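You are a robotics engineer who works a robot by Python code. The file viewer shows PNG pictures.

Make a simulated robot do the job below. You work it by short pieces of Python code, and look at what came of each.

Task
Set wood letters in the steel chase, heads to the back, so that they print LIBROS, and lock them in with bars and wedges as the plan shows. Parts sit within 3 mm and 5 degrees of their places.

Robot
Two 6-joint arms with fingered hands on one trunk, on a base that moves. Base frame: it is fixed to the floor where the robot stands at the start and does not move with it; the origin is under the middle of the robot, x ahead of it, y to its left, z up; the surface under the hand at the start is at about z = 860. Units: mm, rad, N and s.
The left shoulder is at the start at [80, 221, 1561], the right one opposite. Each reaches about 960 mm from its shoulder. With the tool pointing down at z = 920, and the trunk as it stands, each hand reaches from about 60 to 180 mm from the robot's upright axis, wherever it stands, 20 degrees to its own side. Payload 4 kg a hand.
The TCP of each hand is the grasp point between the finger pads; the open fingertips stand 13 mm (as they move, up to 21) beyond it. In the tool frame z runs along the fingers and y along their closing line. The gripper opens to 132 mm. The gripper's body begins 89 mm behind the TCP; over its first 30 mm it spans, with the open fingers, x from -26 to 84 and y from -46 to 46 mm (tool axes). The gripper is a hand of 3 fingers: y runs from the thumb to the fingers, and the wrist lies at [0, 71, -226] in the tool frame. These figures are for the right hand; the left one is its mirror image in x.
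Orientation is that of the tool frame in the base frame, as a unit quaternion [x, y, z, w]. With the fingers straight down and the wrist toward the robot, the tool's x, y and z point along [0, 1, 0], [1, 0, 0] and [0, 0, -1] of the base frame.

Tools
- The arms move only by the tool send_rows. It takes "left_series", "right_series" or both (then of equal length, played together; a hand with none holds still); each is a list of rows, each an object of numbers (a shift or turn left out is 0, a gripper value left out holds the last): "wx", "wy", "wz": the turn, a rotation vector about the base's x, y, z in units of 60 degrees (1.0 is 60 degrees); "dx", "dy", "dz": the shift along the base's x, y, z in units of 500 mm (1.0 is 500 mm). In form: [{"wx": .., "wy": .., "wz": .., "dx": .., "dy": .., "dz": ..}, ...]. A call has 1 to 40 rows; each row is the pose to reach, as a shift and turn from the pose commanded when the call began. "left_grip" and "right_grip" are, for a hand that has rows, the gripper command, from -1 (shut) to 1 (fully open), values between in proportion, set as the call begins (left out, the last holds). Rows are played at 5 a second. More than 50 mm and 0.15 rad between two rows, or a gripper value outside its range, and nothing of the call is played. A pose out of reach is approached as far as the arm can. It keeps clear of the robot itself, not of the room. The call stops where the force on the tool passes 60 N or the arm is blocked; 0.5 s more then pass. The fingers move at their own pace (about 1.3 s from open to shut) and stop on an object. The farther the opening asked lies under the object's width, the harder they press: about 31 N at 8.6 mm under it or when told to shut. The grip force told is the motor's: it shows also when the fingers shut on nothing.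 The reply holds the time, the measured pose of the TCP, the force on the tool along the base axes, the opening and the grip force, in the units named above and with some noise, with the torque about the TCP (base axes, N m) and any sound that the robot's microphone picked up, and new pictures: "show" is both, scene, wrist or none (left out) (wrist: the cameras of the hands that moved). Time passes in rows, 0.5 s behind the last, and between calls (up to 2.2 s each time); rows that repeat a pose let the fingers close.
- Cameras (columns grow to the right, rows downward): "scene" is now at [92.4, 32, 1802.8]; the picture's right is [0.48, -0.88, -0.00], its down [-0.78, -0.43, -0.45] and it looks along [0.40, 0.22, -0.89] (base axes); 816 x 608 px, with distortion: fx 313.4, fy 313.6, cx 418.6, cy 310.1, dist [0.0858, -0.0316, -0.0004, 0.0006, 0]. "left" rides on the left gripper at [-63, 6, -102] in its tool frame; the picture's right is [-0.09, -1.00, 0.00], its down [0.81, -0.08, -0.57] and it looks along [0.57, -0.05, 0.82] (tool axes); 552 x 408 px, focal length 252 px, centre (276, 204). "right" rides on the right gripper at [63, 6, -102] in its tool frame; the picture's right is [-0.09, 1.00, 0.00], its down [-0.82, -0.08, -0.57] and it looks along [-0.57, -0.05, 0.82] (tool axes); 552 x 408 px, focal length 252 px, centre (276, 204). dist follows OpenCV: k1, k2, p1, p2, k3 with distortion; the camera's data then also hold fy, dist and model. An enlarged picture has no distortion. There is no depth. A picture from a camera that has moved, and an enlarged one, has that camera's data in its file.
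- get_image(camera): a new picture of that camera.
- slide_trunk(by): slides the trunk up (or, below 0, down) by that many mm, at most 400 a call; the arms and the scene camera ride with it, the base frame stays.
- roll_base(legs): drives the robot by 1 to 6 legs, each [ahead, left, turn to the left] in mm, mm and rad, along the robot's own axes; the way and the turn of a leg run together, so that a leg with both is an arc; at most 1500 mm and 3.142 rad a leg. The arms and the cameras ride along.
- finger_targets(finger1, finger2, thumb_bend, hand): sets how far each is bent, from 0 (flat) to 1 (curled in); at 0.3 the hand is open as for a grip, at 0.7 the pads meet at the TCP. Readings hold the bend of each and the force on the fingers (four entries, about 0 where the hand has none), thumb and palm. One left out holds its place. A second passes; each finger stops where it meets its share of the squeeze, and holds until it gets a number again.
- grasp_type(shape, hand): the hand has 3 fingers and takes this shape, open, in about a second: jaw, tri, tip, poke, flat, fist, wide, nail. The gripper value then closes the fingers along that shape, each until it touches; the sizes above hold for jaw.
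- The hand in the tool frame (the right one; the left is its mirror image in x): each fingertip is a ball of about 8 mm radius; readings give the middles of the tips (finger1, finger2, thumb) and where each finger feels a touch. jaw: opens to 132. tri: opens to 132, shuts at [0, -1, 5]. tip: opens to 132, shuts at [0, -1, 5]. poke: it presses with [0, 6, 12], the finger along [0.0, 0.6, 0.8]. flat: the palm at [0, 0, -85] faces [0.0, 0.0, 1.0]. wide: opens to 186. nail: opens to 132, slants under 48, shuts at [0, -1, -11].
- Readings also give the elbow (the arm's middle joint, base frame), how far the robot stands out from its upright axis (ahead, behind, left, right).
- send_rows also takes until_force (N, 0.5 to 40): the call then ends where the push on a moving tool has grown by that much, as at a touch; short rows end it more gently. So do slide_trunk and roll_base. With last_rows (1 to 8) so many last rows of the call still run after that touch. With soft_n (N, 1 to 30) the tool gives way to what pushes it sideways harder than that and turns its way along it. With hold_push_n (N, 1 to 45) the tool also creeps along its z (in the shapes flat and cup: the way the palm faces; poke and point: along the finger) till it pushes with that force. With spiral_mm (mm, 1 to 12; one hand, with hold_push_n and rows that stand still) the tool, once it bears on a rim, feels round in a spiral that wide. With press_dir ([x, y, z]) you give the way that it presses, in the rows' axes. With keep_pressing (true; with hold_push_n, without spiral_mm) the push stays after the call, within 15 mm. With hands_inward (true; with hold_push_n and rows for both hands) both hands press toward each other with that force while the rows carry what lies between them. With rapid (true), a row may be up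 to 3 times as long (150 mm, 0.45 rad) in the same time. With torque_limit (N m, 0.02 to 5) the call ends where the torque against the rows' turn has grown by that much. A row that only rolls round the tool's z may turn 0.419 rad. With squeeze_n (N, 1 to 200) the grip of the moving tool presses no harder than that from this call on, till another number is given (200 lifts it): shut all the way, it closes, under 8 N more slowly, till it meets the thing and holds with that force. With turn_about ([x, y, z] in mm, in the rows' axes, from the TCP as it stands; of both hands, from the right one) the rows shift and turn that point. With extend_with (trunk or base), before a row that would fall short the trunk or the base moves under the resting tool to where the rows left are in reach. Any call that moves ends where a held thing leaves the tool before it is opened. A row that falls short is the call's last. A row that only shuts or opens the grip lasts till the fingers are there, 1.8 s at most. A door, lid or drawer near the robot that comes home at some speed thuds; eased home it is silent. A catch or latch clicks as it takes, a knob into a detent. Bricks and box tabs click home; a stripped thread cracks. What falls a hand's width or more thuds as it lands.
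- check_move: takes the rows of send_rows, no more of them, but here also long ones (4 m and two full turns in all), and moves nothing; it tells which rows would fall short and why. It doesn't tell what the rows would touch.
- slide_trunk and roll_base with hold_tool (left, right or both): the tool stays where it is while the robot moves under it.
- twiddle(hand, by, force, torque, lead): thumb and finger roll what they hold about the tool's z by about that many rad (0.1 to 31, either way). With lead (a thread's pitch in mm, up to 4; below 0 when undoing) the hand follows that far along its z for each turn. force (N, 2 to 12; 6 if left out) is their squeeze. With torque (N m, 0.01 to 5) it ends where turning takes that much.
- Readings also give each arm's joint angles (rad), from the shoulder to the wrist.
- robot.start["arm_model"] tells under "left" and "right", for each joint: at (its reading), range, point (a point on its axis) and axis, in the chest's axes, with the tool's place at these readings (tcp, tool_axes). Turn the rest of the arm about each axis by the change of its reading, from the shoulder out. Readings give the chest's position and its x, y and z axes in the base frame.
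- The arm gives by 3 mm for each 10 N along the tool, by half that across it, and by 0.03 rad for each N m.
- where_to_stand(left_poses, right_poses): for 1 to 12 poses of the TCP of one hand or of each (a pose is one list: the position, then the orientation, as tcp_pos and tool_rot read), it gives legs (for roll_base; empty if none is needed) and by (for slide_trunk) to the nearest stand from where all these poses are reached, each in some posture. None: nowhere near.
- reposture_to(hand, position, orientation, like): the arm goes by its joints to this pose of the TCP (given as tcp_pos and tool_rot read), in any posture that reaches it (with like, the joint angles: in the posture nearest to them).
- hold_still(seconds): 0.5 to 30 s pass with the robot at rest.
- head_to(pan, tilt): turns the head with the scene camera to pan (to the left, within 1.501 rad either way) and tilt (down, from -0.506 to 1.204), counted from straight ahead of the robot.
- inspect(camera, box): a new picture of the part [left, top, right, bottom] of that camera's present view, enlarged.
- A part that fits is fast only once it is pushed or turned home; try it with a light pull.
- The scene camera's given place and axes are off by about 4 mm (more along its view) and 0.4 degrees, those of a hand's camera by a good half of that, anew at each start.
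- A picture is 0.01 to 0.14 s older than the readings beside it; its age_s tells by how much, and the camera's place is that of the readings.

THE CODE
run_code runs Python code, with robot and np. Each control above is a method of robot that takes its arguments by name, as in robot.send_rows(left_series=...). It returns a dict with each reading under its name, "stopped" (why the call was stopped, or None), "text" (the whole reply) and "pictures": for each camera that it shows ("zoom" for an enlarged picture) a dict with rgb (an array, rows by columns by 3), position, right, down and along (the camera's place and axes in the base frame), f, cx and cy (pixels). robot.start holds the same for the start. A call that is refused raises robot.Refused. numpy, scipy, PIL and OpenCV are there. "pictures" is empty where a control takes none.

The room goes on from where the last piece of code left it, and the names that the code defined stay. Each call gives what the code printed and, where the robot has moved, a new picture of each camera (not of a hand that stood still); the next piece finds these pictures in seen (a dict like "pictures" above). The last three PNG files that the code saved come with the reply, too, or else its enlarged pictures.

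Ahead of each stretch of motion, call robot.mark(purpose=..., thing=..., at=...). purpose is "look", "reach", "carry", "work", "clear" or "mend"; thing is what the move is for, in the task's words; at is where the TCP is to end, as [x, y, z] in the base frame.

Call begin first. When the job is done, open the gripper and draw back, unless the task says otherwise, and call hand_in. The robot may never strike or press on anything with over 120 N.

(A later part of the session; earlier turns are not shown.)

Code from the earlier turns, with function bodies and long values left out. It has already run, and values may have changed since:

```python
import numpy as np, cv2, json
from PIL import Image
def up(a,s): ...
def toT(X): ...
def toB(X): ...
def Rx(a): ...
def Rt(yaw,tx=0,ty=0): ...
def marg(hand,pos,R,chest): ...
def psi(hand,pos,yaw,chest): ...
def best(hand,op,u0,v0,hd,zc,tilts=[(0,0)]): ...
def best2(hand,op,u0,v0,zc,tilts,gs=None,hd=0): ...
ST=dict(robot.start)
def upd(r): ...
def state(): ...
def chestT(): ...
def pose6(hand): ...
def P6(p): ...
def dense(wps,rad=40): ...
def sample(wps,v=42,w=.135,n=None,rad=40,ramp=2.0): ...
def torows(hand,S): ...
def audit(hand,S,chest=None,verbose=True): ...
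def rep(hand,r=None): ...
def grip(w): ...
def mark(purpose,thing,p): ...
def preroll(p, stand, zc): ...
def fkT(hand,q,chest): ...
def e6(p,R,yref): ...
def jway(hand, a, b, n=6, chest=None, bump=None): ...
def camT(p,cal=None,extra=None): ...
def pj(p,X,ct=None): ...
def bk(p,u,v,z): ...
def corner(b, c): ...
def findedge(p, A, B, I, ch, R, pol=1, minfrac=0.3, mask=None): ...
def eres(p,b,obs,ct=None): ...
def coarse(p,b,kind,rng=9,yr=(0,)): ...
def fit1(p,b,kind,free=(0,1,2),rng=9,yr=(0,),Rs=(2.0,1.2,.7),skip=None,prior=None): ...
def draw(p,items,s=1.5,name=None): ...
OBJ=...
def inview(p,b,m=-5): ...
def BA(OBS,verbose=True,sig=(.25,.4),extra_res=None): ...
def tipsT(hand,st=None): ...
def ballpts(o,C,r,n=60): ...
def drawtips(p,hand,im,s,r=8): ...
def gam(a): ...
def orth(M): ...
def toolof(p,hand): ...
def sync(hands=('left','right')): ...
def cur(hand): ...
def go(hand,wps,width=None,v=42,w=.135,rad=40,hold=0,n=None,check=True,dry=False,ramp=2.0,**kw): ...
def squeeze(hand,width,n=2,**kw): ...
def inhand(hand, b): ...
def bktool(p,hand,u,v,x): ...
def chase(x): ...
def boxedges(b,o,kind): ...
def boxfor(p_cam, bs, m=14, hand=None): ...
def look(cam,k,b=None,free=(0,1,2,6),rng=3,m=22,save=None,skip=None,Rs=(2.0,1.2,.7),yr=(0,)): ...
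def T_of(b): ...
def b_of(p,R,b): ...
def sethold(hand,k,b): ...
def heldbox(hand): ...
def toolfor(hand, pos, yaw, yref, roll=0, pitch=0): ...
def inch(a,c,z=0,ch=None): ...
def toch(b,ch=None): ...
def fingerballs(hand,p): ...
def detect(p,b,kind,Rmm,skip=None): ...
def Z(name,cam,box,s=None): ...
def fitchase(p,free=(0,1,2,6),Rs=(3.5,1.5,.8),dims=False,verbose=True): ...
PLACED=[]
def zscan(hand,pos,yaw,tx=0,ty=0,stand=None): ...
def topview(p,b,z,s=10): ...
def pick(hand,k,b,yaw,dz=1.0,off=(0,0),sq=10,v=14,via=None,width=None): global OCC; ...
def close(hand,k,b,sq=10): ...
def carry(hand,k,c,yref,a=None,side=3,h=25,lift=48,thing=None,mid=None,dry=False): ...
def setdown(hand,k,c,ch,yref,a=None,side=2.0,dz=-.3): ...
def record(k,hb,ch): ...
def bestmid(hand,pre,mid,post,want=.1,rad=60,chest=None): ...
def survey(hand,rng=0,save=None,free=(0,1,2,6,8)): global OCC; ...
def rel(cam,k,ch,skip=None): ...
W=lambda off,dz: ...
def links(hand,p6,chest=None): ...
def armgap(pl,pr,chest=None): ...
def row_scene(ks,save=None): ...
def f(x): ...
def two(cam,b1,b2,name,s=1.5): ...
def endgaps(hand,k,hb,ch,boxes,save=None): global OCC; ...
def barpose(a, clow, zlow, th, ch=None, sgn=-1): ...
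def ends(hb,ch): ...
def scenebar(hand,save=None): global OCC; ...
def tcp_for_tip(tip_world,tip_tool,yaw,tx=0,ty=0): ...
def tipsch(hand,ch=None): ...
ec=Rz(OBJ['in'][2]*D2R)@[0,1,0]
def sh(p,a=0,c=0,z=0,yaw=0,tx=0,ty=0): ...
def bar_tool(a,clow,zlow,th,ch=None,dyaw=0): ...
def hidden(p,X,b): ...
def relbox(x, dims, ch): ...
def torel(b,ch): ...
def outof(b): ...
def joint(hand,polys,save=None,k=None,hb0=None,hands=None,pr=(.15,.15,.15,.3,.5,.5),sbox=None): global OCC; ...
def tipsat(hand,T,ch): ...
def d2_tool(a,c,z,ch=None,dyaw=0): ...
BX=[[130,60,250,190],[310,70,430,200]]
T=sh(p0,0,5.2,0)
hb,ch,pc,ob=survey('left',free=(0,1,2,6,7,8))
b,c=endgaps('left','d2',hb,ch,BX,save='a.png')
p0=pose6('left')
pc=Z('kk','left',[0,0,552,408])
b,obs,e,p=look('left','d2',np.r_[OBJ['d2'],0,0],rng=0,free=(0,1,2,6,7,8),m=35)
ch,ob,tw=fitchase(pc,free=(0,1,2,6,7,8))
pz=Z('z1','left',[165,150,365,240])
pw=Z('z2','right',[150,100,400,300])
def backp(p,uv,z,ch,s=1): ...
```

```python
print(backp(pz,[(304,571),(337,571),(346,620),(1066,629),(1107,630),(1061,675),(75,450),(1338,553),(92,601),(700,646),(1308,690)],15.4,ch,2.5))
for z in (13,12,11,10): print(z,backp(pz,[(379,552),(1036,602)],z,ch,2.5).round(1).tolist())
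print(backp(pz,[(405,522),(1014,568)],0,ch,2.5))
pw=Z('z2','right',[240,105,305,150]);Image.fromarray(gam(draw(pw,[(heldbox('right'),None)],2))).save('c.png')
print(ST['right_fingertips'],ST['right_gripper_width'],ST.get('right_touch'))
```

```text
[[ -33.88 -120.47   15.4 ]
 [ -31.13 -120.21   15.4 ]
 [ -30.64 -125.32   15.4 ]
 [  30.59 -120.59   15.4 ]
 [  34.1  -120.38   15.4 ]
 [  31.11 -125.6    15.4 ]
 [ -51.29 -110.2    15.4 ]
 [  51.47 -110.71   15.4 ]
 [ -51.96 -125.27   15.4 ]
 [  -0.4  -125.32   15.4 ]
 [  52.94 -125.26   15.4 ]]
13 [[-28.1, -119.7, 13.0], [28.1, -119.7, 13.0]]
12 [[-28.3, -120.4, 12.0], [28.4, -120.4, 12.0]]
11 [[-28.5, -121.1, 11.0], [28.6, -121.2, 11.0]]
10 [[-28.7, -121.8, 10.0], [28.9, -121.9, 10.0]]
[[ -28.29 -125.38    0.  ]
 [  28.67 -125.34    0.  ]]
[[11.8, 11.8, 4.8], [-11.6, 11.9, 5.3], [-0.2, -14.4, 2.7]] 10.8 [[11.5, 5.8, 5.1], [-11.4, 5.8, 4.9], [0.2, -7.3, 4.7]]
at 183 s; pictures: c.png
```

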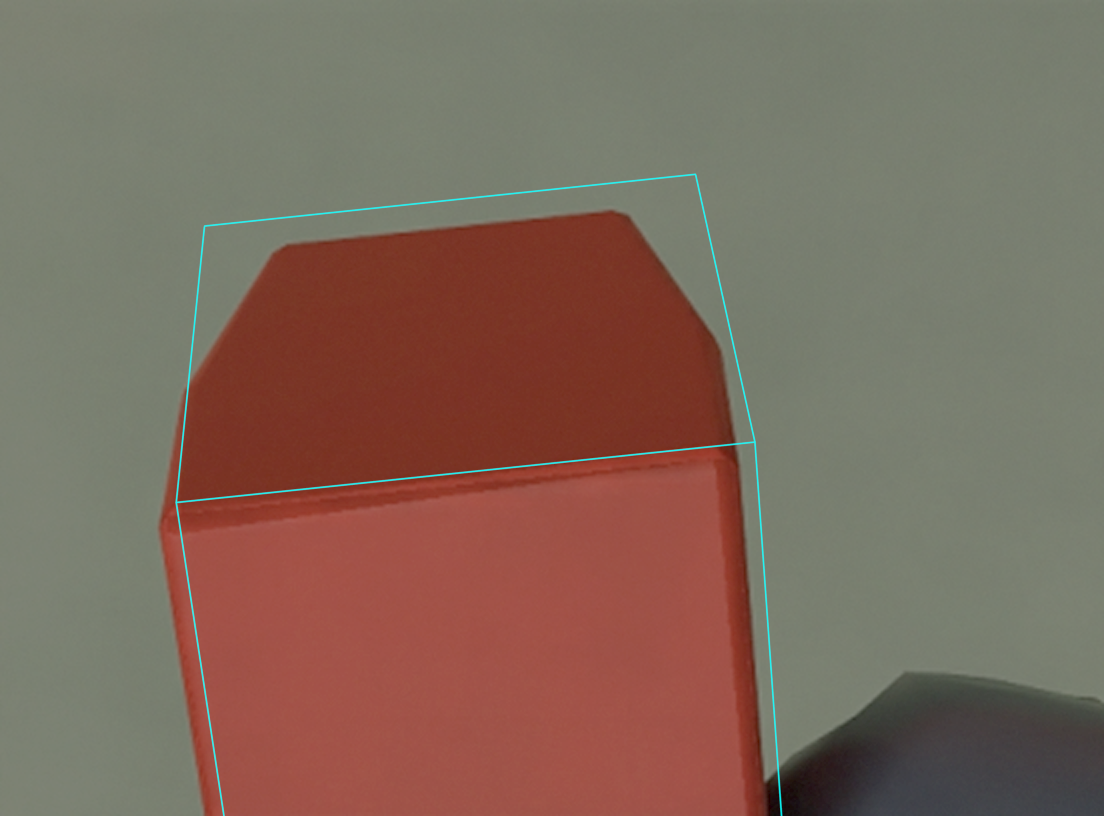

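```python
OBJ['d2'][:2]=inch(0,-97.2)[:2]
OCC=[];hb,obs,e,p=look('right','w1',heldbox('right'),free=(0,1,2,6,7,8),rng=0,Rs=(1.2,.8,.6),save='a.png');print(inhand('right',hb))
if e<.6 and len(obs)>=4: sethold('right','w1',hb)
def w_tool(a,c,z,byaw,yref,ch=None):
    ch_=OBJ['in'] if ch is None else ch
    y0=heldbox('right')[2]-pose6('right')[3]   # box heading against the tool's
    y=ch_[2]+byaw;y+=180*np.round((yref+y0-y)/180)
    return toolfor('right',inch(a,c,z,ch),y,yref)
TR=w_tool(0,-118,22,0,88.8);print(TR)
pl=pose6('left');pr=pose6('right')
TL=(455,500,985,-172,0,0)
SL=sample([pl,sh(pl,0,0,34),(pl[0]-6,pl[1]+80,970,-180,0,0),TL],rad=30);N=len(SL)+3
SR=sample([pr,(TR[0]-6,TR[1]-22,TR[2]+36,TR[3]+2,TR[4],TR[5]),(TR[0],TR[1],TR[2]+14,*TR[3:]),TR],rad=30,n=N-3)
SR=np.vstack([[pr]*3,SR]);SL=np.vstack([SL,[SL[-1]]*3])
print(N,audit('left',SL,verbose=False)[0].min(),audit('right',SR,verbose=False)[0].min(),[armgap(a,b)[0] for a,b in zip(SL,SR)])
print(np.abs(np.diff(SR[:,:3],axis=0)).max(0),SR[-5:])
print(armgap(TL,(447,270,902,178.8,0,0)))
```

```text
look right w1 [422.89 -61.83  18.08  55.79  13.49  21.71 968.04  -3.09   0.75] 4 e 0.68
(array([ 0.27, -0.54, -1.13]), array([-1.  ,  0.  ,  0.01]), array([-0.01,  0.05, -1.  ]))
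[490.57 142.79 921.48  89.1   -2.52  -0.44]
14 0.20744249859538577 0.18128328657934722 [169, 172, 204, 234, 256, 274, 292, 312, 331, 339, 328, 308, 299, 299]
[ 8.39 24.59 16.68] [[473.21  87.51 963.21  94.22  -2.04  -0.36]
 [481.41 111.87 957.66  91.94  -2.37  -0.41]
 [488.03 133.48 944.75  89.95  -2.52  -0.44]
 [490.57 142.79 928.07  89.1   -2.52  -0.44]
 [490.57 142.79 921.48  89.1   -2.52  -0.44]]
(232, np.float64(5.5), np.float64(4.833333333333333))
at 183 s; pictures: a.png
```

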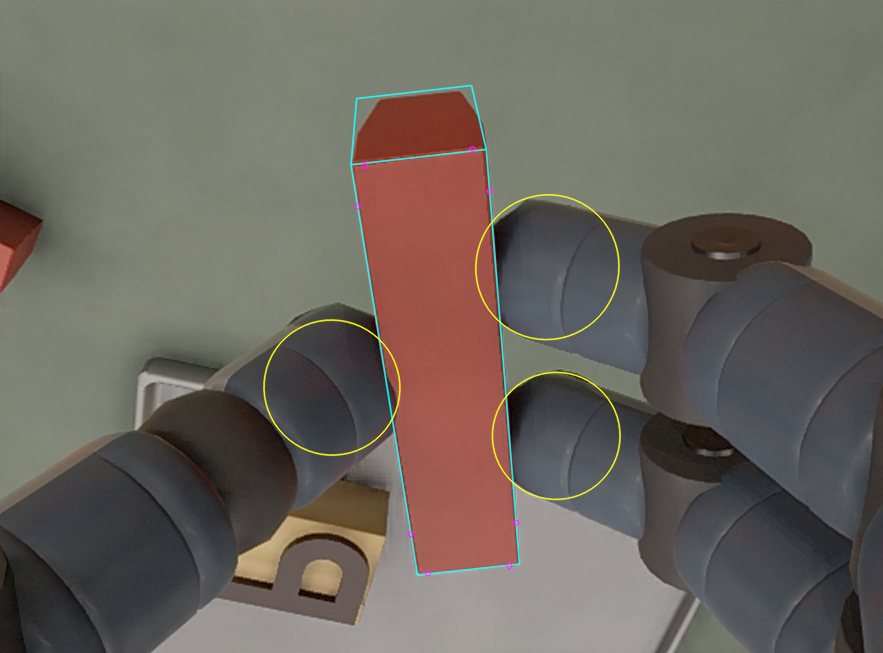

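```python
sethold('right','w1',np.r_[hb[:7],-3.3,hb[8]])
TR=w_tool(0,-118,22,0,88.8);print(TR)
SR=sample([pr,(TR[0]-6,TR[1]-22,TR[2]+36,TR[3]+2,TR[4],TR[5]),(TR[0],TR[1],TR[2]+14,*TR[3:]),TR],rad=30,n=N-3);SR=np.vstack([[pr]*3,SR])
mark('carry','side wedge',w_tool(0,-118,11,0,88.8))
r=upd(robot.send_rows(left_series=torows('left',SL),right_series=torows('right',SR)));sync();rep('left');rep('right')
hb,ch,pc,ob=survey('right',save='a.png',free=(0,1,2,6,7,8));print(toch(hb,ch))
```

```text
[490.22 143.14 921.62  88.79  -3.25  -0.73]
left pose [ 454.02  500.08  984.47 -172.15   -0.14   -0.1 ] F [ 0.17 -0.15 -0.1 ] w 111.3 gf 0.0 stop None t 186.9 zc 1553.2
right pose [489.67 143.19 921.67  88.84  -3.21  -0.58] F [-0.39 -0.32  0.  ] w 10.8 gf 11.9 stop None t 186.9 zc 1553.2
look right w1 [489.16 142.6   -1.18  55.79  13.49  21.71 901.46  -0.1    0.28] 4 e 0.53
  (kept earlier hold)
chase [493.6  259.18  -1.4  104.7  250.7   15.4  880.65  -0.01   0.1 ] {'in': 1, 'out': 3} e 0.36
in chase [  -1.44 -116.6    20.4     0.28] tilt [-0.04  0.15] in hand [ 0.27 -0.46 -1.12]
[  -1.44 -116.6    20.4     0.28]
at 187 s; pictures: scene, right, left, a.png
```

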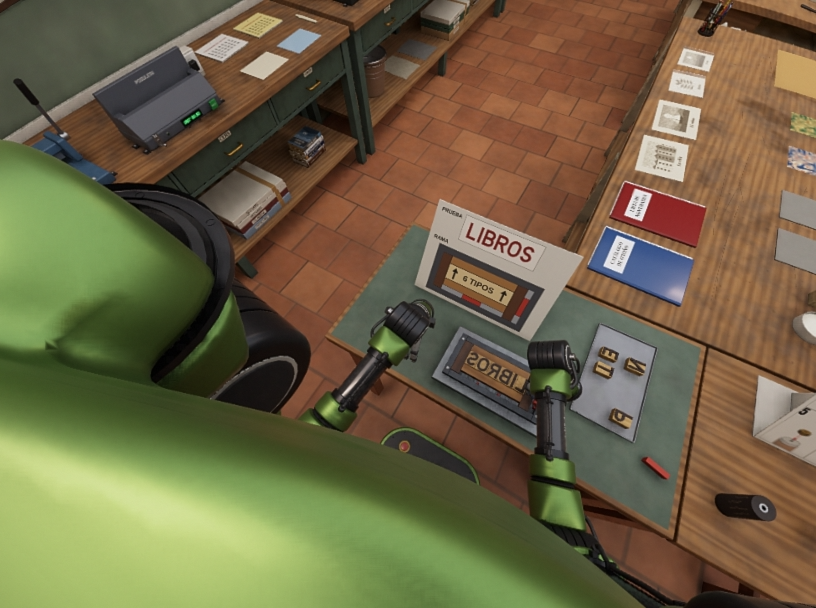

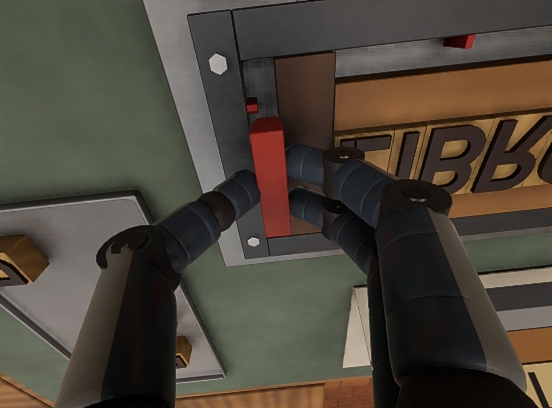

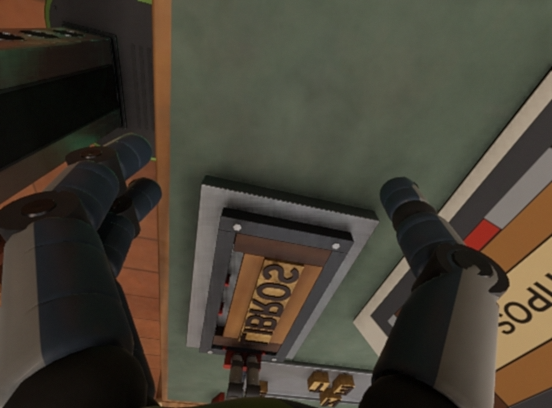

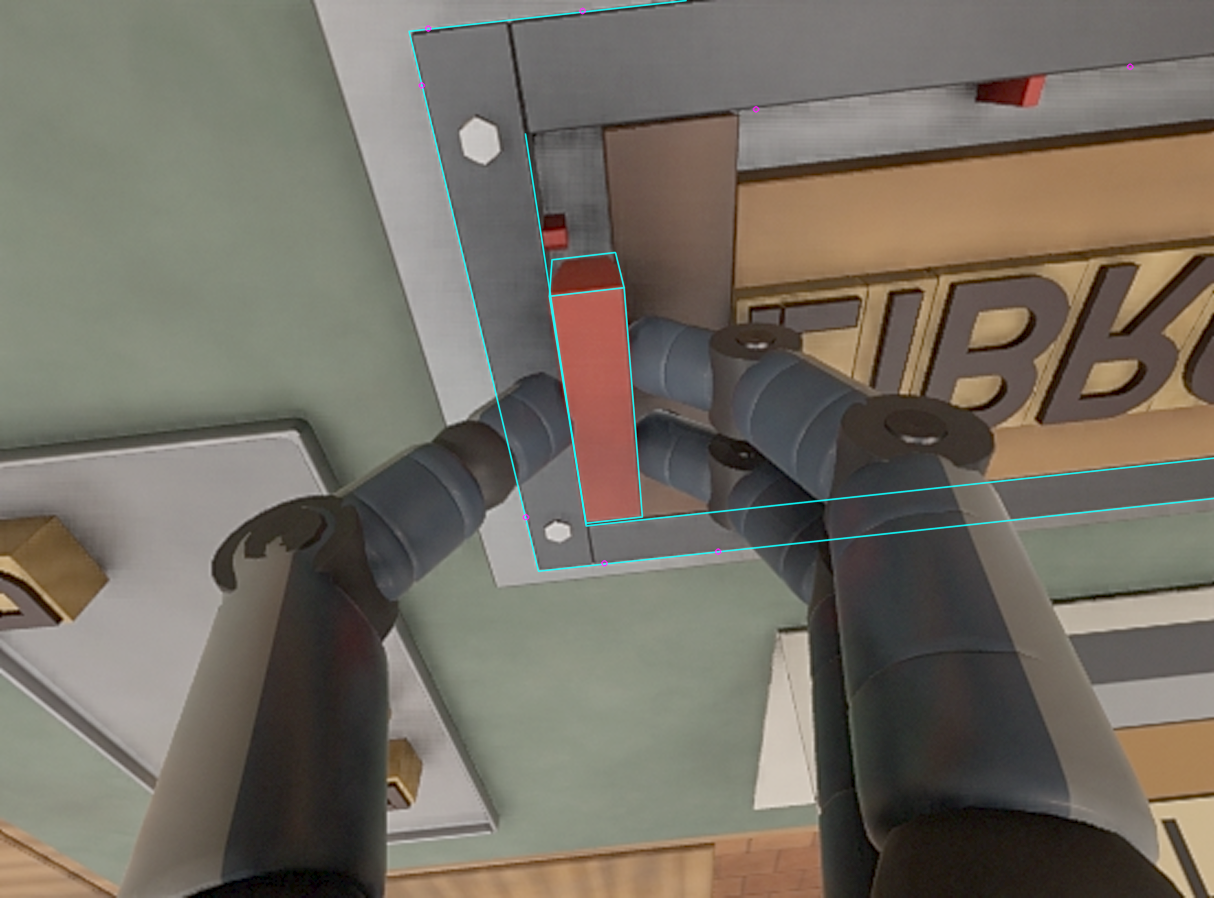

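```python
pz=Z('z1','right',[222,85,312,150]);Image.fromarray(gam(draw(pz,[(hb,None)],2.2))).save('a.png')
pl_=Z('z2','left',[200,335,292,403]);Image.fromarray(gam(up(pl_['rgb'],2))).save('b.png')
ps_=Z('z3','scene',[505,365,565,435]);Image.fromarray(gam(up(ps_['rgb'],1.4))).save('c.png')
```

```text
at 187 s; pictures: a.png, b.png, c.png
```

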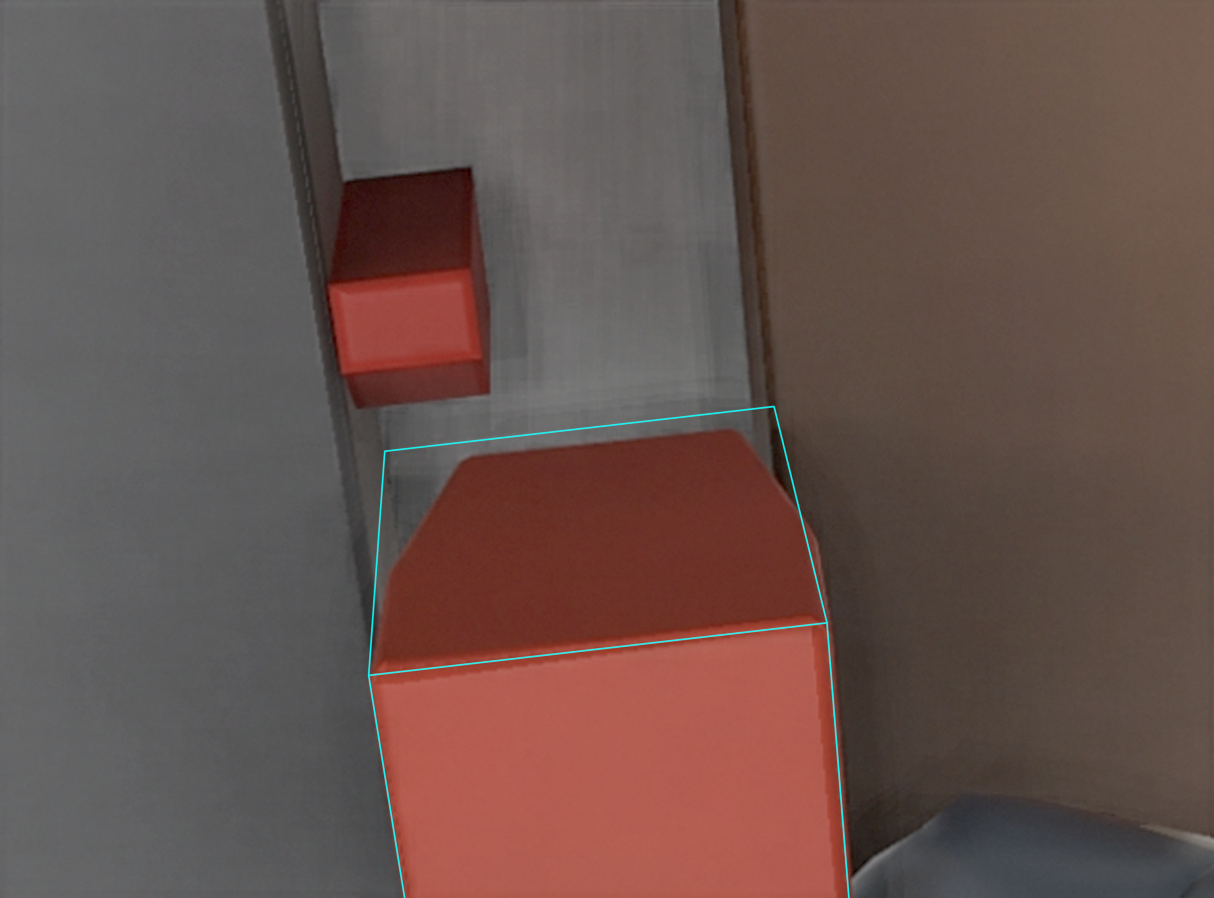

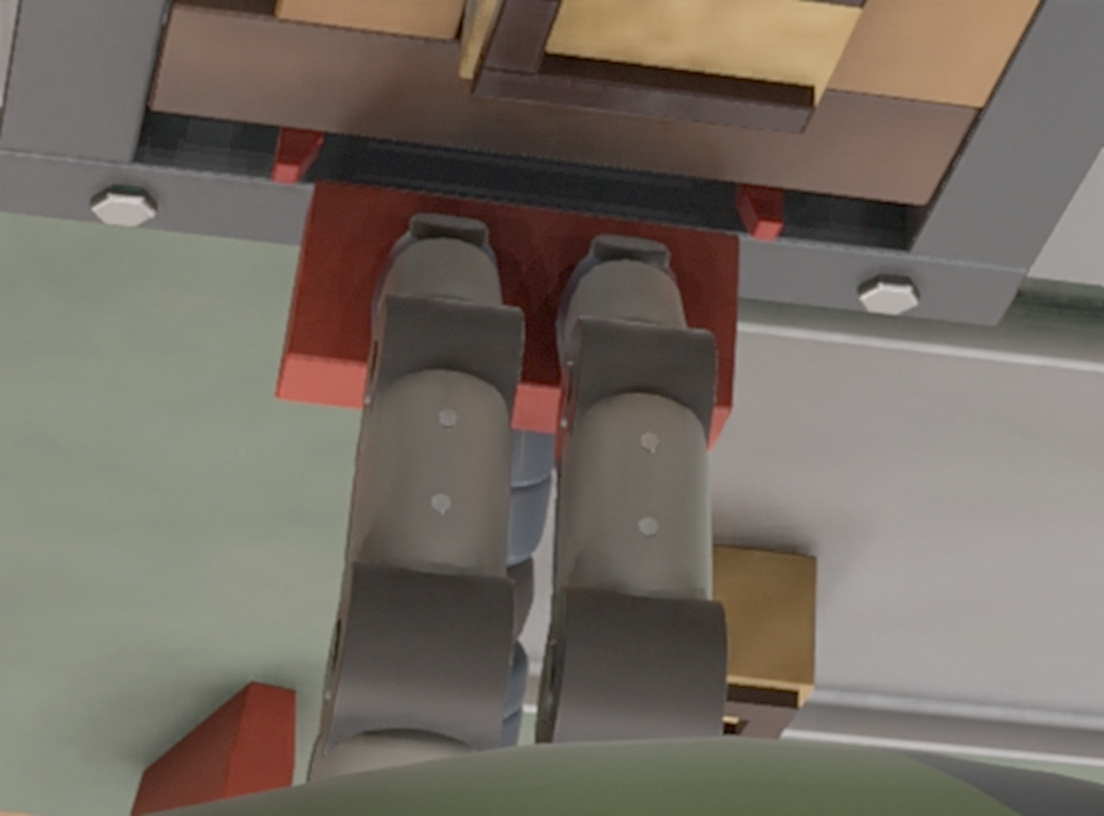

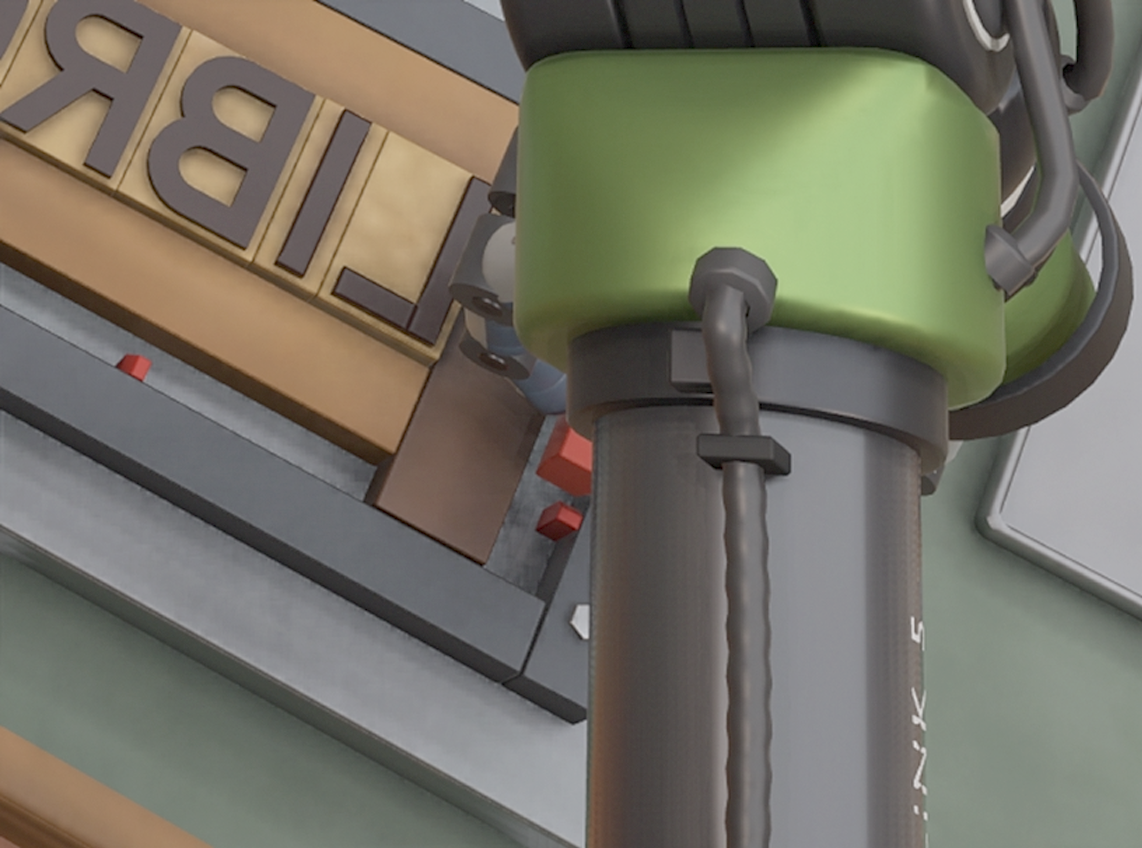

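```python
np.set_printoptions(precision=2,suppress=True)
print('floor: wall, bar',backp(pz,[(345,182),(319,5),(718,5),(729,150),(750,380)],0,ch,2.2))
print('stop top',backp(pz,[(329,283),(470,269),(343,373),(482,360)],15.4,ch,2.2))
print('stop cham',backp(pz,[(357,407),(489,392)],12.3,ch,2.2))
for z in (20.4,21.5):print('tip',backp(pz,[(464,458),(738,429)],z,ch,2.2).tolist())
print('top',backp(pz,[(372,668),(826,615)],42.1,ch,2.2))
OCC=[OBJ[j] for j in PLACED]+[hb];pL=Z('kk','left',[170,190,390,400]);cl,ob,tw=fitchase(pL,free=(0,1,2,6,7,8))
print('L stop tops',backp(pl_,[(272,179),(298,182),(751,237),(777,240)],15.4,cl,2))
for z in (20.4,21.5):print('L tip',backp(pl_,[(317,183),(738,235)],z,cl,2).tolist())
```

```text
floor: wall, bar [[ -33.67 -124.82    0.  ]
 [ -39.97 -124.81    0.  ]
 [ -38.46 -109.91    0.  ]
 [ -33.3  -109.96    0.  ]
 [ -24.59 -109.89    0.  ]]
stop top [[ -33.8  -124.87   15.4 ]
 [ -33.75 -119.93   15.4 ]
 [ -30.72 -124.86   15.4 ]
 [ -30.65 -119.92   15.4 ]]
stop cham [[ -28.64 -124.77   12.3 ]
 [ -28.66 -119.92   12.3 ]]
tip [[-28.79957356697507, -120.79391559575957, 20.400000000000006], [-28.76415929571501, -111.28465580373398, 20.400000000000006]]
tip [[-29.12551783727804, -120.74604620558335, 21.5], [-29.090430567854398, -111.32459128160305, 21.5]]
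top [[ -29.51 -123.33   42.1 ]
 [ -29.61 -109.99   42.1 ]]
chase [494.59 254.71  -1.66 104.7  250.7   15.4  874.15  -0.77   0.39] {'in': 3, 'out': 4} e 0.37
L stop tops [[ -36.59 -127.27   15.4 ]
 [ -33.1  -127.27   15.4 ]
 [  29.47 -128.     15.4 ]
 [  33.14 -128.     15.4 ]]
L tip [[-31.379929957382824, -116.26199617510741, 20.400000000000006], [25.3661639678904, -117.15851841270205, 20.400000000000006]]
L tip [[-31.554674678469514, -113.911358062136, 21.5], [24.874017814342892, -114.80286572651937, 21.5]]
at 187 s; pictures: 765_zoom.png
```

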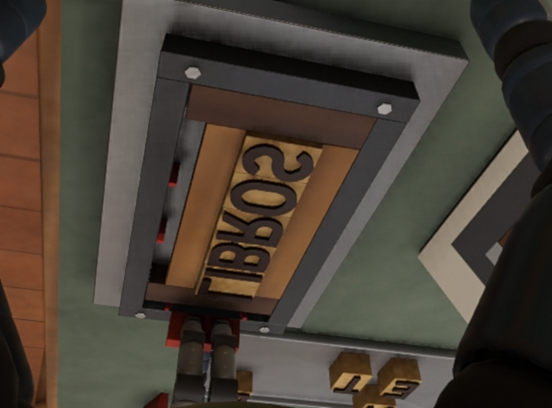

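```python
p0=pose6('right');A=sh(p0,1.15,-.85,-3.5,-.2,1.3);T=sh(p0,1.15,-.85,-9.2,-.2,1.3)
go('right',[A,T],n=5,rad=2,until_force=3)
hb,ch,pc,ob=survey('right',free=(0,1,2,6,7,8));print(tipsch('right',ch),ST['right_finger forces'],ST['right_fingertips'])
pz=Z('z1','right',[222,85,312,150]);Image.fromarray(gam(draw(pz,[(hb,None)],2.2))).save('a.png')
pl_=Z('z2','left',[200,335,292,403]);Image.fromarray(gam(up(pl_['rgb'],2))).save('b.png')
```

```text
right pose [489.83 142.93 912.95  88.47  -1.75  -0.62] F [-0.53  0.75 -0.5 ] w 10.8 gf 12.2 stop None t 188.2 zc 1553.2
look right w1 [489.25 141.84  -1.52  55.79  13.49  21.71 892.83  -1.55   0.28] 4 e 0.56
  (kept earlier hold)
chase [492.28 259.72  -1.33 104.7  250.7   15.4  880.69  -0.02   0.09] {'in': 2, 'out': 3} e 0.18
in chase [  -0.08 -117.88   11.67   -0.16] tilt [-1.5   0.11] in hand [ 0.27 -0.46 -1.12]
[[ -11.46 -104.83   27.7 ]
 [  11.95 -104.81   27.46]
 [   0.43 -131.13   29.13]] [5.6, 5.3, 0.0, 0.0, 10.9, 0.0] [[11.8, 11.8, 4.8], [-11.6, 11.9, 5.3], [-0.2, -14.4, 2.7]]
at 188 s; pictures: scene, right, a.png, b.png
```

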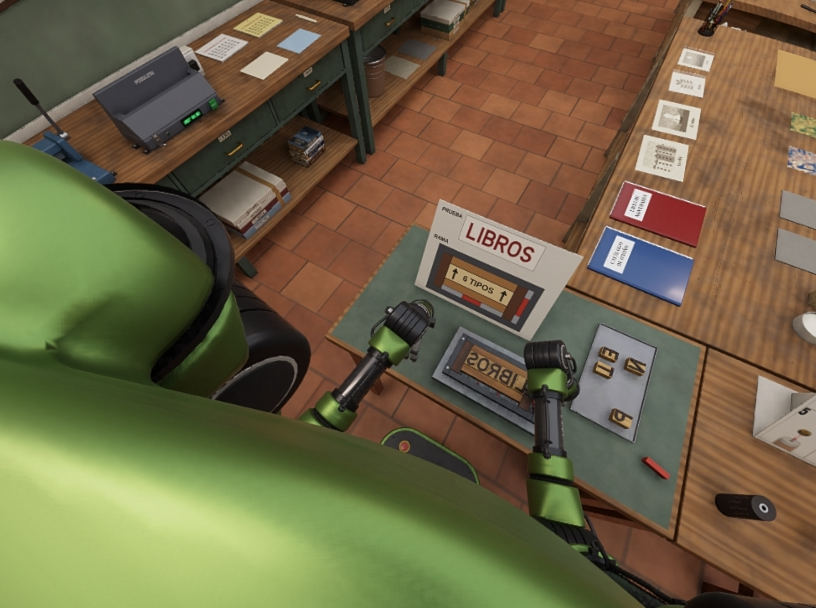

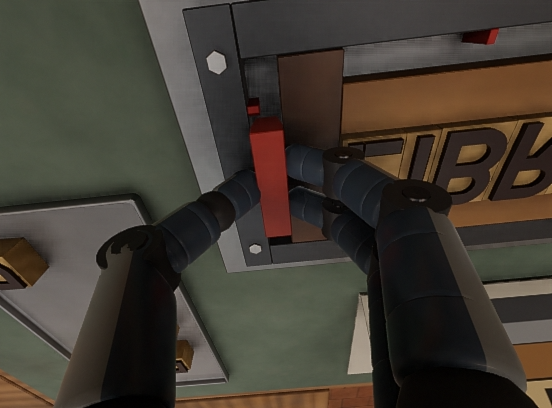

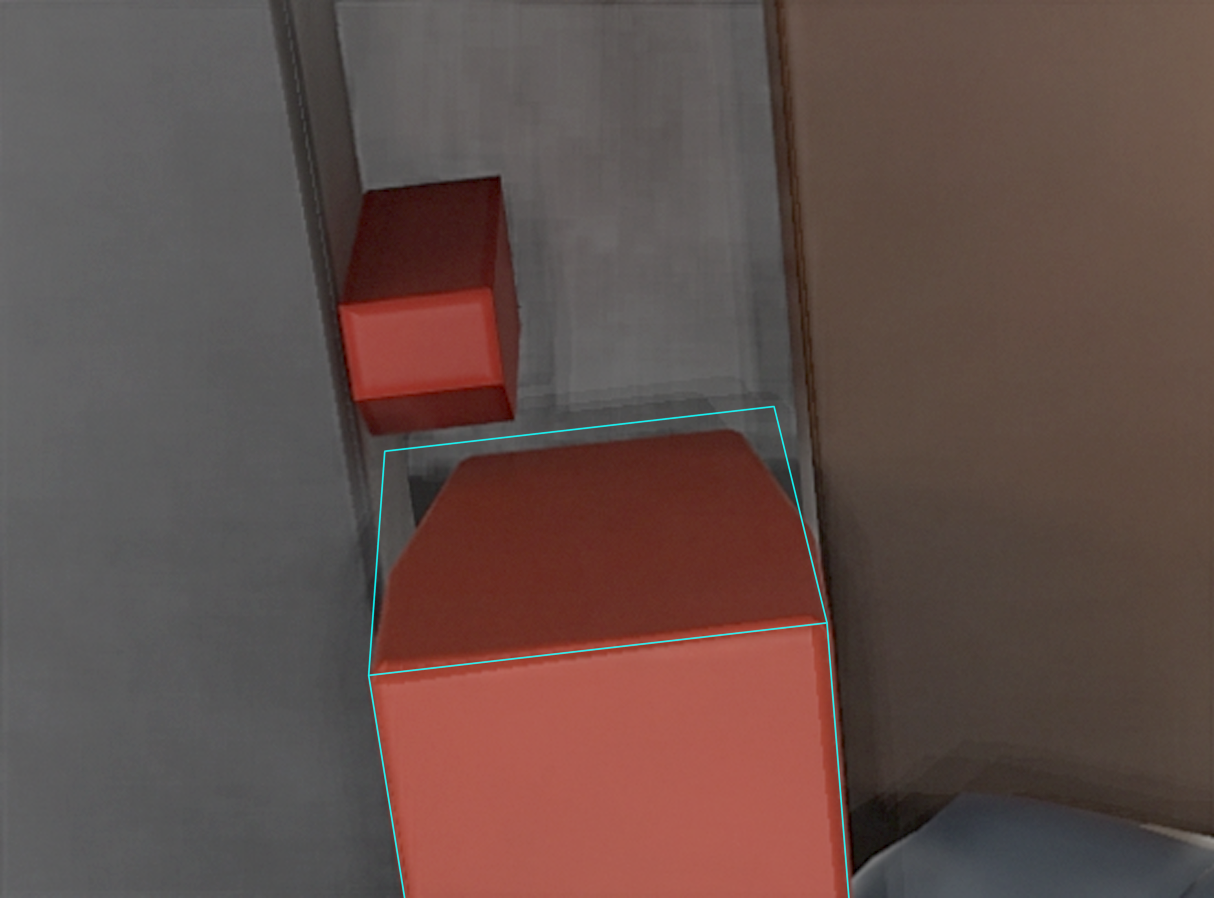

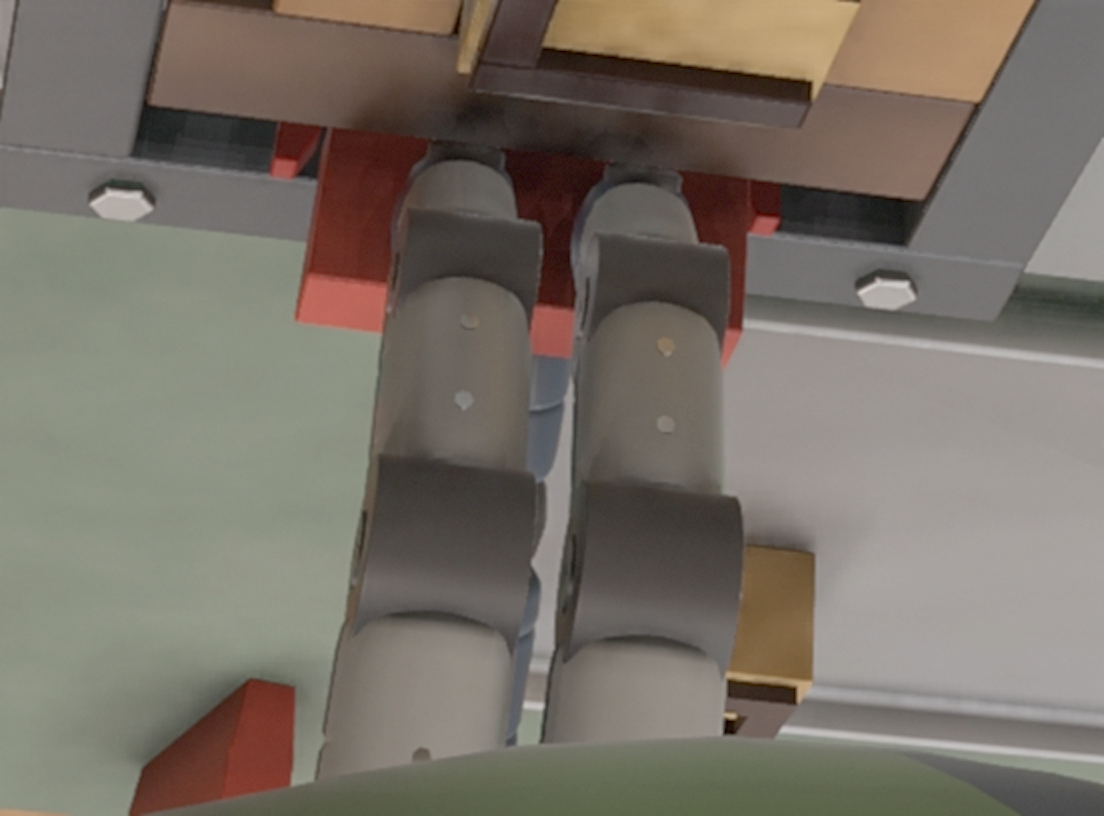

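```python
p0=pose6('right');mark('carry','side wedge',p0)
r=squeeze('right',21,n=1);print(r['text'][-500:])
wb=np.r_[inch(0,-117.6)[:2],hb[2],55.79,13.49,21.71,879.5,0,0]
pz=Z('z1','right',[222,85,332,250]);Image.fromarray(gam(draw(pz,[(relbox([0,-117.6,0,0,0,0],wb[3:6],ch),None)],2.2))).save('a.png')
pl_=Z('z2','left',[200,335,292,403]);Image.fromarray(gam(up(pl_['rgb'],2))).save('b.png')
```

```text
right pose [489.53 142.86 912.97  88.47  -1.72  -0.63] F [-0.07 -0.29 -0.4 ] w 19.6 gf 0.0 stop None t 189.4 zc 1553.2
  tips [[12.0, 17.5, 5.1], [-11.7, 17.9, 4.2], [-0.1, -18.6, 4.0]] forces [0.0, 0.0, 0.0, 0.0, 0.1, 0.0]
 [-11.7, 17.9, 4.2], [-0.1, -18.6, 4.0]]
right_joint angles: [-0.333, -0.075, 0.0, 1.648, -0.637, -1.782, -1.276]
right_elbow: [137.1, 131.5, 1178.3]
right joints allow a turn about the tool's z of: [0.349, -1.571]
trunk travel left (down, up): [-807.0, 33.0]
robot x, y, heading: [-1.2, 319.1, 0.245]
stands out: [461.0, 290.0, 304.0, 312.0]
chest position: [0.6, 320.5, 1553.2]
chest axes: [[0.9698, 0.2437, -0.0011], [-0.2437, 0.9698, -0.0002], [0.001, 0.0004, 1.0]]
head pan, tilt: [0.501, 1.098]
at 189 s; pictures: scene, right, a.png, b.png
```

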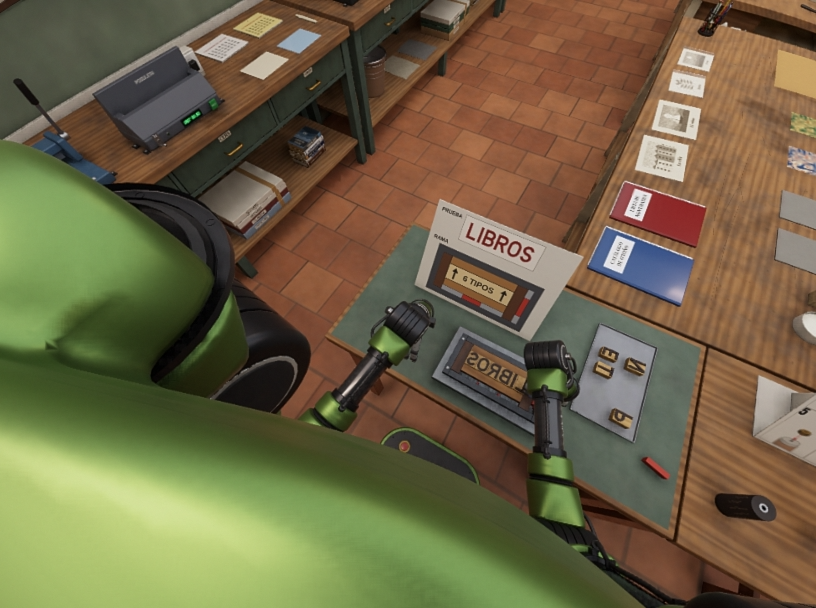

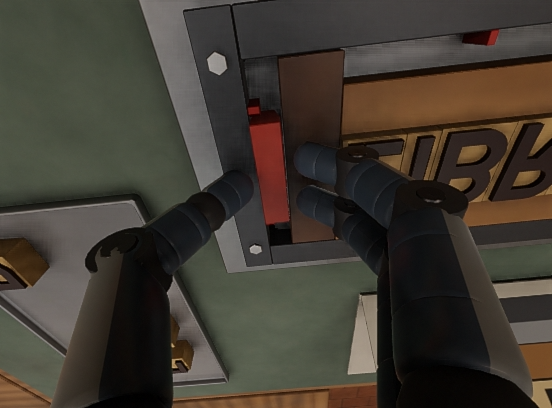

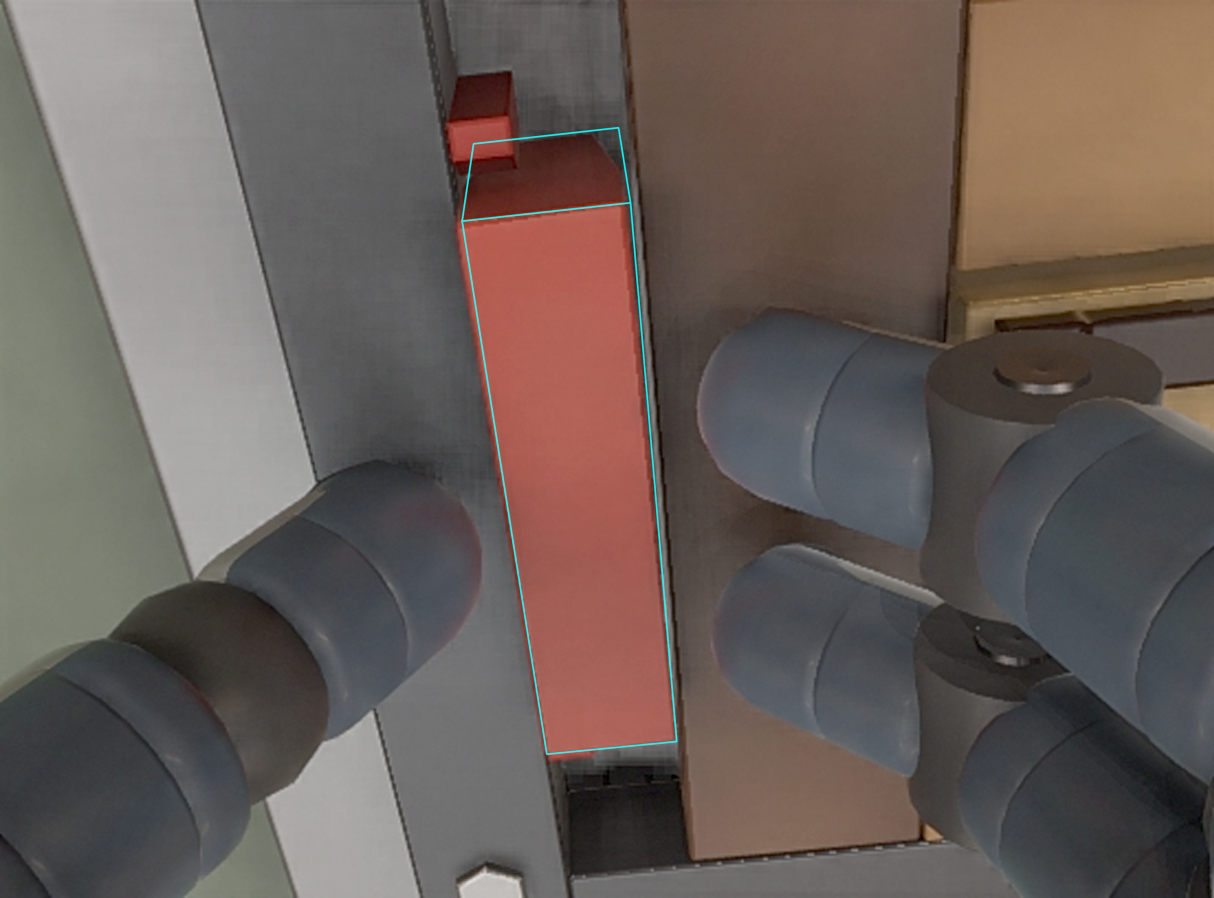

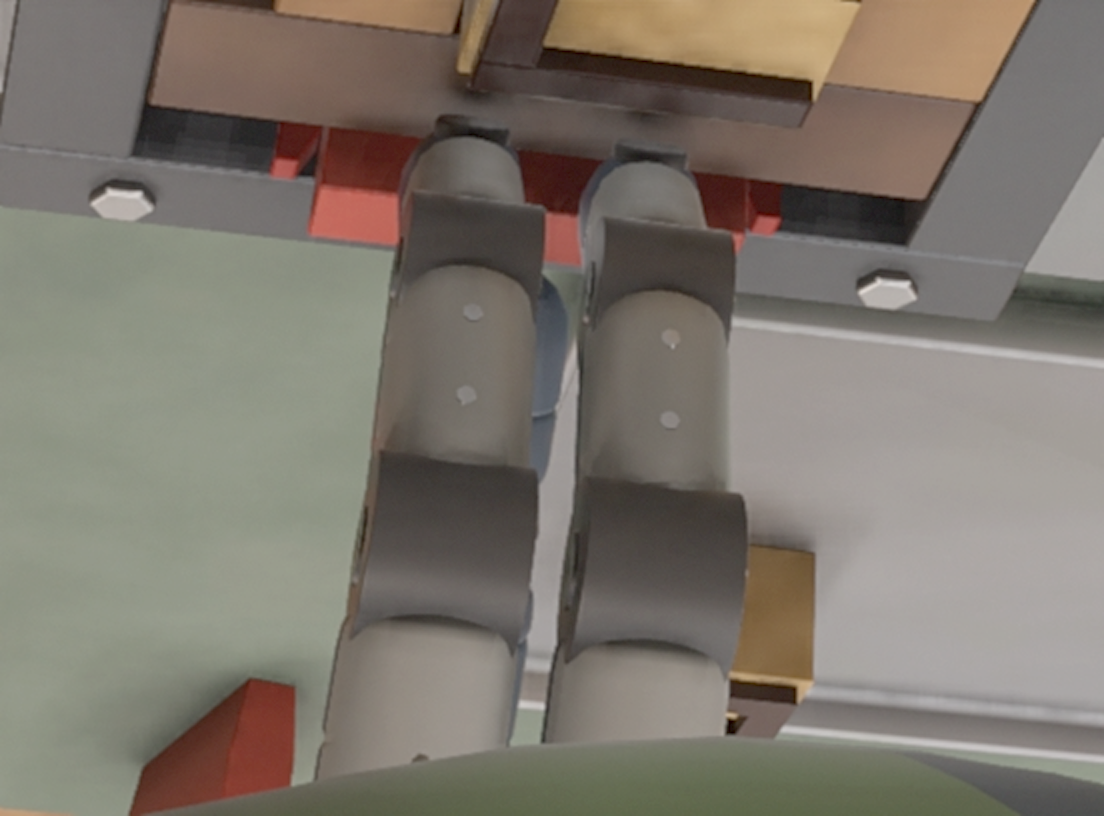

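```python
OCC=[OBJ[j] for j in PLACED]+[wb];pc=Z('kk','right',[0,0,552,408]);ch,ob,tw=fitchase(pc,free=(0,1,2,6,7,8))
OCC=[OBJ[j] for j in PLACED]
b,obs,e,p=look('right','w1',relbox([0,-117.9,0.5,0,0,0],wb[3:6],ch),free=(0,1,2,6),rng=0,Rs=(1.2,.8,.6),save='a.png');print(torel(b,ch))
# before (held) and now, far top corner in the left camera
for uv,z in (((298,320),33.4),((311,235),21.7),((311,235),23)): print(z,backp(pl_,[uv],z,cl,2))
print(robot.start['text'][:3000] if 'text' in robot.start else robot.start.keys())
```

```text
chase [492.33 259.76  -1.36 104.7  250.7   15.4  880.81   0.01   0.11] {'in': 3, 'out': 3} e 0.99
look right w1 [489.46 141.88  -0.92  55.79  13.49  21.71 881.5    0.01   0.11] 4 e 1.14
[  -0.08 -117.91    0.7     0.43   -0.      0.  ]
33.4 [[ -29.12 -127.89   33.4 ]]
21.7 [[ -28.83 -130.63   21.7 ]]
23 [[ -29.05 -127.75   23.  ]]
time: 0.0
left_tcp_pos: [728.7, 222.5, 1030.8]
left_tool_rot: [0.685, 0.685, 0.175, 0.175]
left_wrist_force: [0.1, -0.1, 0.9]
left_wrist_torque: [0.01, -0.01, 0.01]
left_gripper_width: 132.0
left_grip_force: 0.0
left_shape: jaw
left_bend: [0.3, 0.3, 0.3]
left_finger forces: [0.1, 0.1, 0.0, 0.0, 0.0, 0.1]
left_fingertips: [[-12.6, 74.0, 4.5], [11.5, 73.3, 5.0], [-0.2, -74.8, 4.3]]
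left_joint angles: [0.0, 0.641, 0.0, 0.988, 0.0, -1.824, -0.002]
left_elbow: [336.9, 219.2, 1284.8]
right_tcp_pos: [566.0, 43.0, 986.1]
right_tool_rot: [0.707, 0.707, -0.001, 0.0]
right_wrist_force: [-0.6, -1.2, -0.2]
right_wrist_torque: [0.03, 0.01, -0.01]
right_gripper_width: 131.9
right_grip_force: 0.0
right_shape: jaw
right_bend: [0.3, 0.3, 0.3]
right_finger forces: [0.1, 0.1, 0.0, 0.1, 0.1, 0.0]
right_fingertips: [[12.9, 74.2, 5.5], [-12.0, 74.9, 5.6], [0.0, -75.9, 4.0]]
right_joint angles: [-0.445, 0.745, 0.0, 0.649, 0.311, -2.021, 0.49]
right_elbow: [337.3, -97.9, 1306.6]
trunk travel left (down, up): [-813.0, 27.0]
robot x, y, heading: [3.8, 2.2, -0.001]
stands out: [807.0, 290.0, 294.0, 315.0]
chest position: [5.9, 1.8, 1561.0]
chest axes: [[1.0, 0.0, -0.0035], [0.0, 1.0, -0.0008], [0.0035, 0.0008, 1.0]]
head pan, tilt: [0.501, 1.098]
at 189 s; pictures: a.png
```

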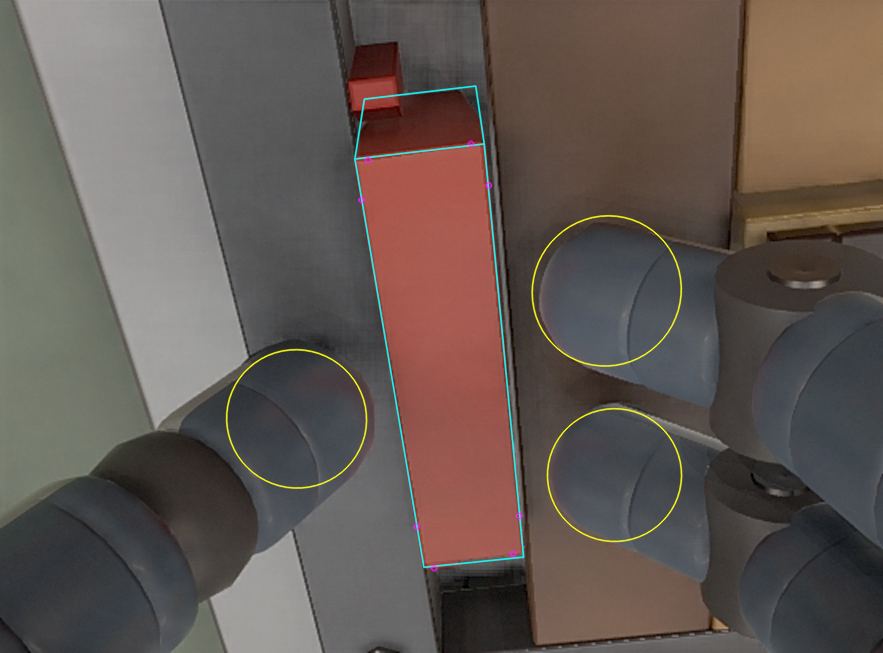

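```python
tp=tipsch('right',ch);print(tp);wr=torel(b,ch)
p0=pose6('right');dc=wr[1]-tp[:2,1].mean();da=wr[0]-tp[:2,0].mean()
wps=[sh(p0,0,0,8.5),sh(p0,da,dc,8.5,0,1.5,.6),sh(p0,da,dc,5.5,0,1.5,.6)]
S1=sample([p0]+wps,v=6,rad=3,ramp=1);e_=S1[-1]
S=np.vstack([S1,[sh(e_,0,0,-1.6*i) for i in range(1,8)]]);print(S[:,:3]-p0[:3])
mark('work','side wedge',S[-1])
r=upd(robot.send_rows(right_series=torows('right',S),until_force=22));sync();rep('right')
print(ST['right_fingertips'],ST['right_finger forces'],ST.get('right_touch'));print([l for l in r['text'].split('\n') if 'sound' in l.lower() or 'stop' in l.lower()],r['text'][:300])
pz=Z('z1','right',[222,85,372,250]);Image.fromarray(gam(up(pz['rgb'],2))).save('a.png')
pl2=Z('z2','left',[200,335,292,403]);Image.fromarray(gam(up(pl2['rgb'],2))).save('b.png')
```

```text
[[ -11.92  -99.24   27.45]
 [  11.77  -98.95   28.62]
 [   0.06 -135.4    27.6 ]]
[[  0.     0.     2.84]
 [ -0.03  -1.22   8.1 ]
 [ -0.14  -6.84   8.5 ]
 [ -0.26 -12.52   8.5 ]
 [ -0.38 -18.14   8.08]
 [ -0.39 -18.81   5.5 ]
 [ -0.39 -18.81   3.9 ]
 [ -0.39 -18.81   2.3 ]
 [ -0.39 -18.81   0.7 ]
 [ -0.39 -18.81  -0.9 ]
 [ -0.39 -18.81  -2.5 ]
 [ -0.39 -18.81  -4.1 ]
 [ -0.39 -18.81  -5.7 ]]
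right pose [490.37 124.33 914.79  88.43  -0.77  -0.41] F [-2.43  2.25 18.8 ] w 21.9 gf 0.0 stop None t 192.8 zc 1555.2
[[12.0, 17.1, 4.1], [-12.2, 16.7, 4.0], [0.5, -20.0, 4.0]] [11.5, 7.5, 0.0, 0.0, 0.0, 0.0] [[13.6, 15.8, 13.4], [-9.5, 15.9, 13.0], None]
[] time: 192.8
left_tcp_pos: [320.9, 596.4, 985.9]
left_tool_rot: [0.828, -0.561, 0.0, 0.001]
left_wrist_force: [-0.5, -1.1, 0.5]
left_wrist_torque: [-0.01, -0.01, -0.03]
left_gripper_width: 111.3
left_grip_force: 0.0
left_shape: jaw
left_bend: [0.36, 0.36, 0.36]
left_finger forces: [0.0, 0.0, 0.1, 0.0
at 193 s; pictures: scene, right, a.png, b.png
```

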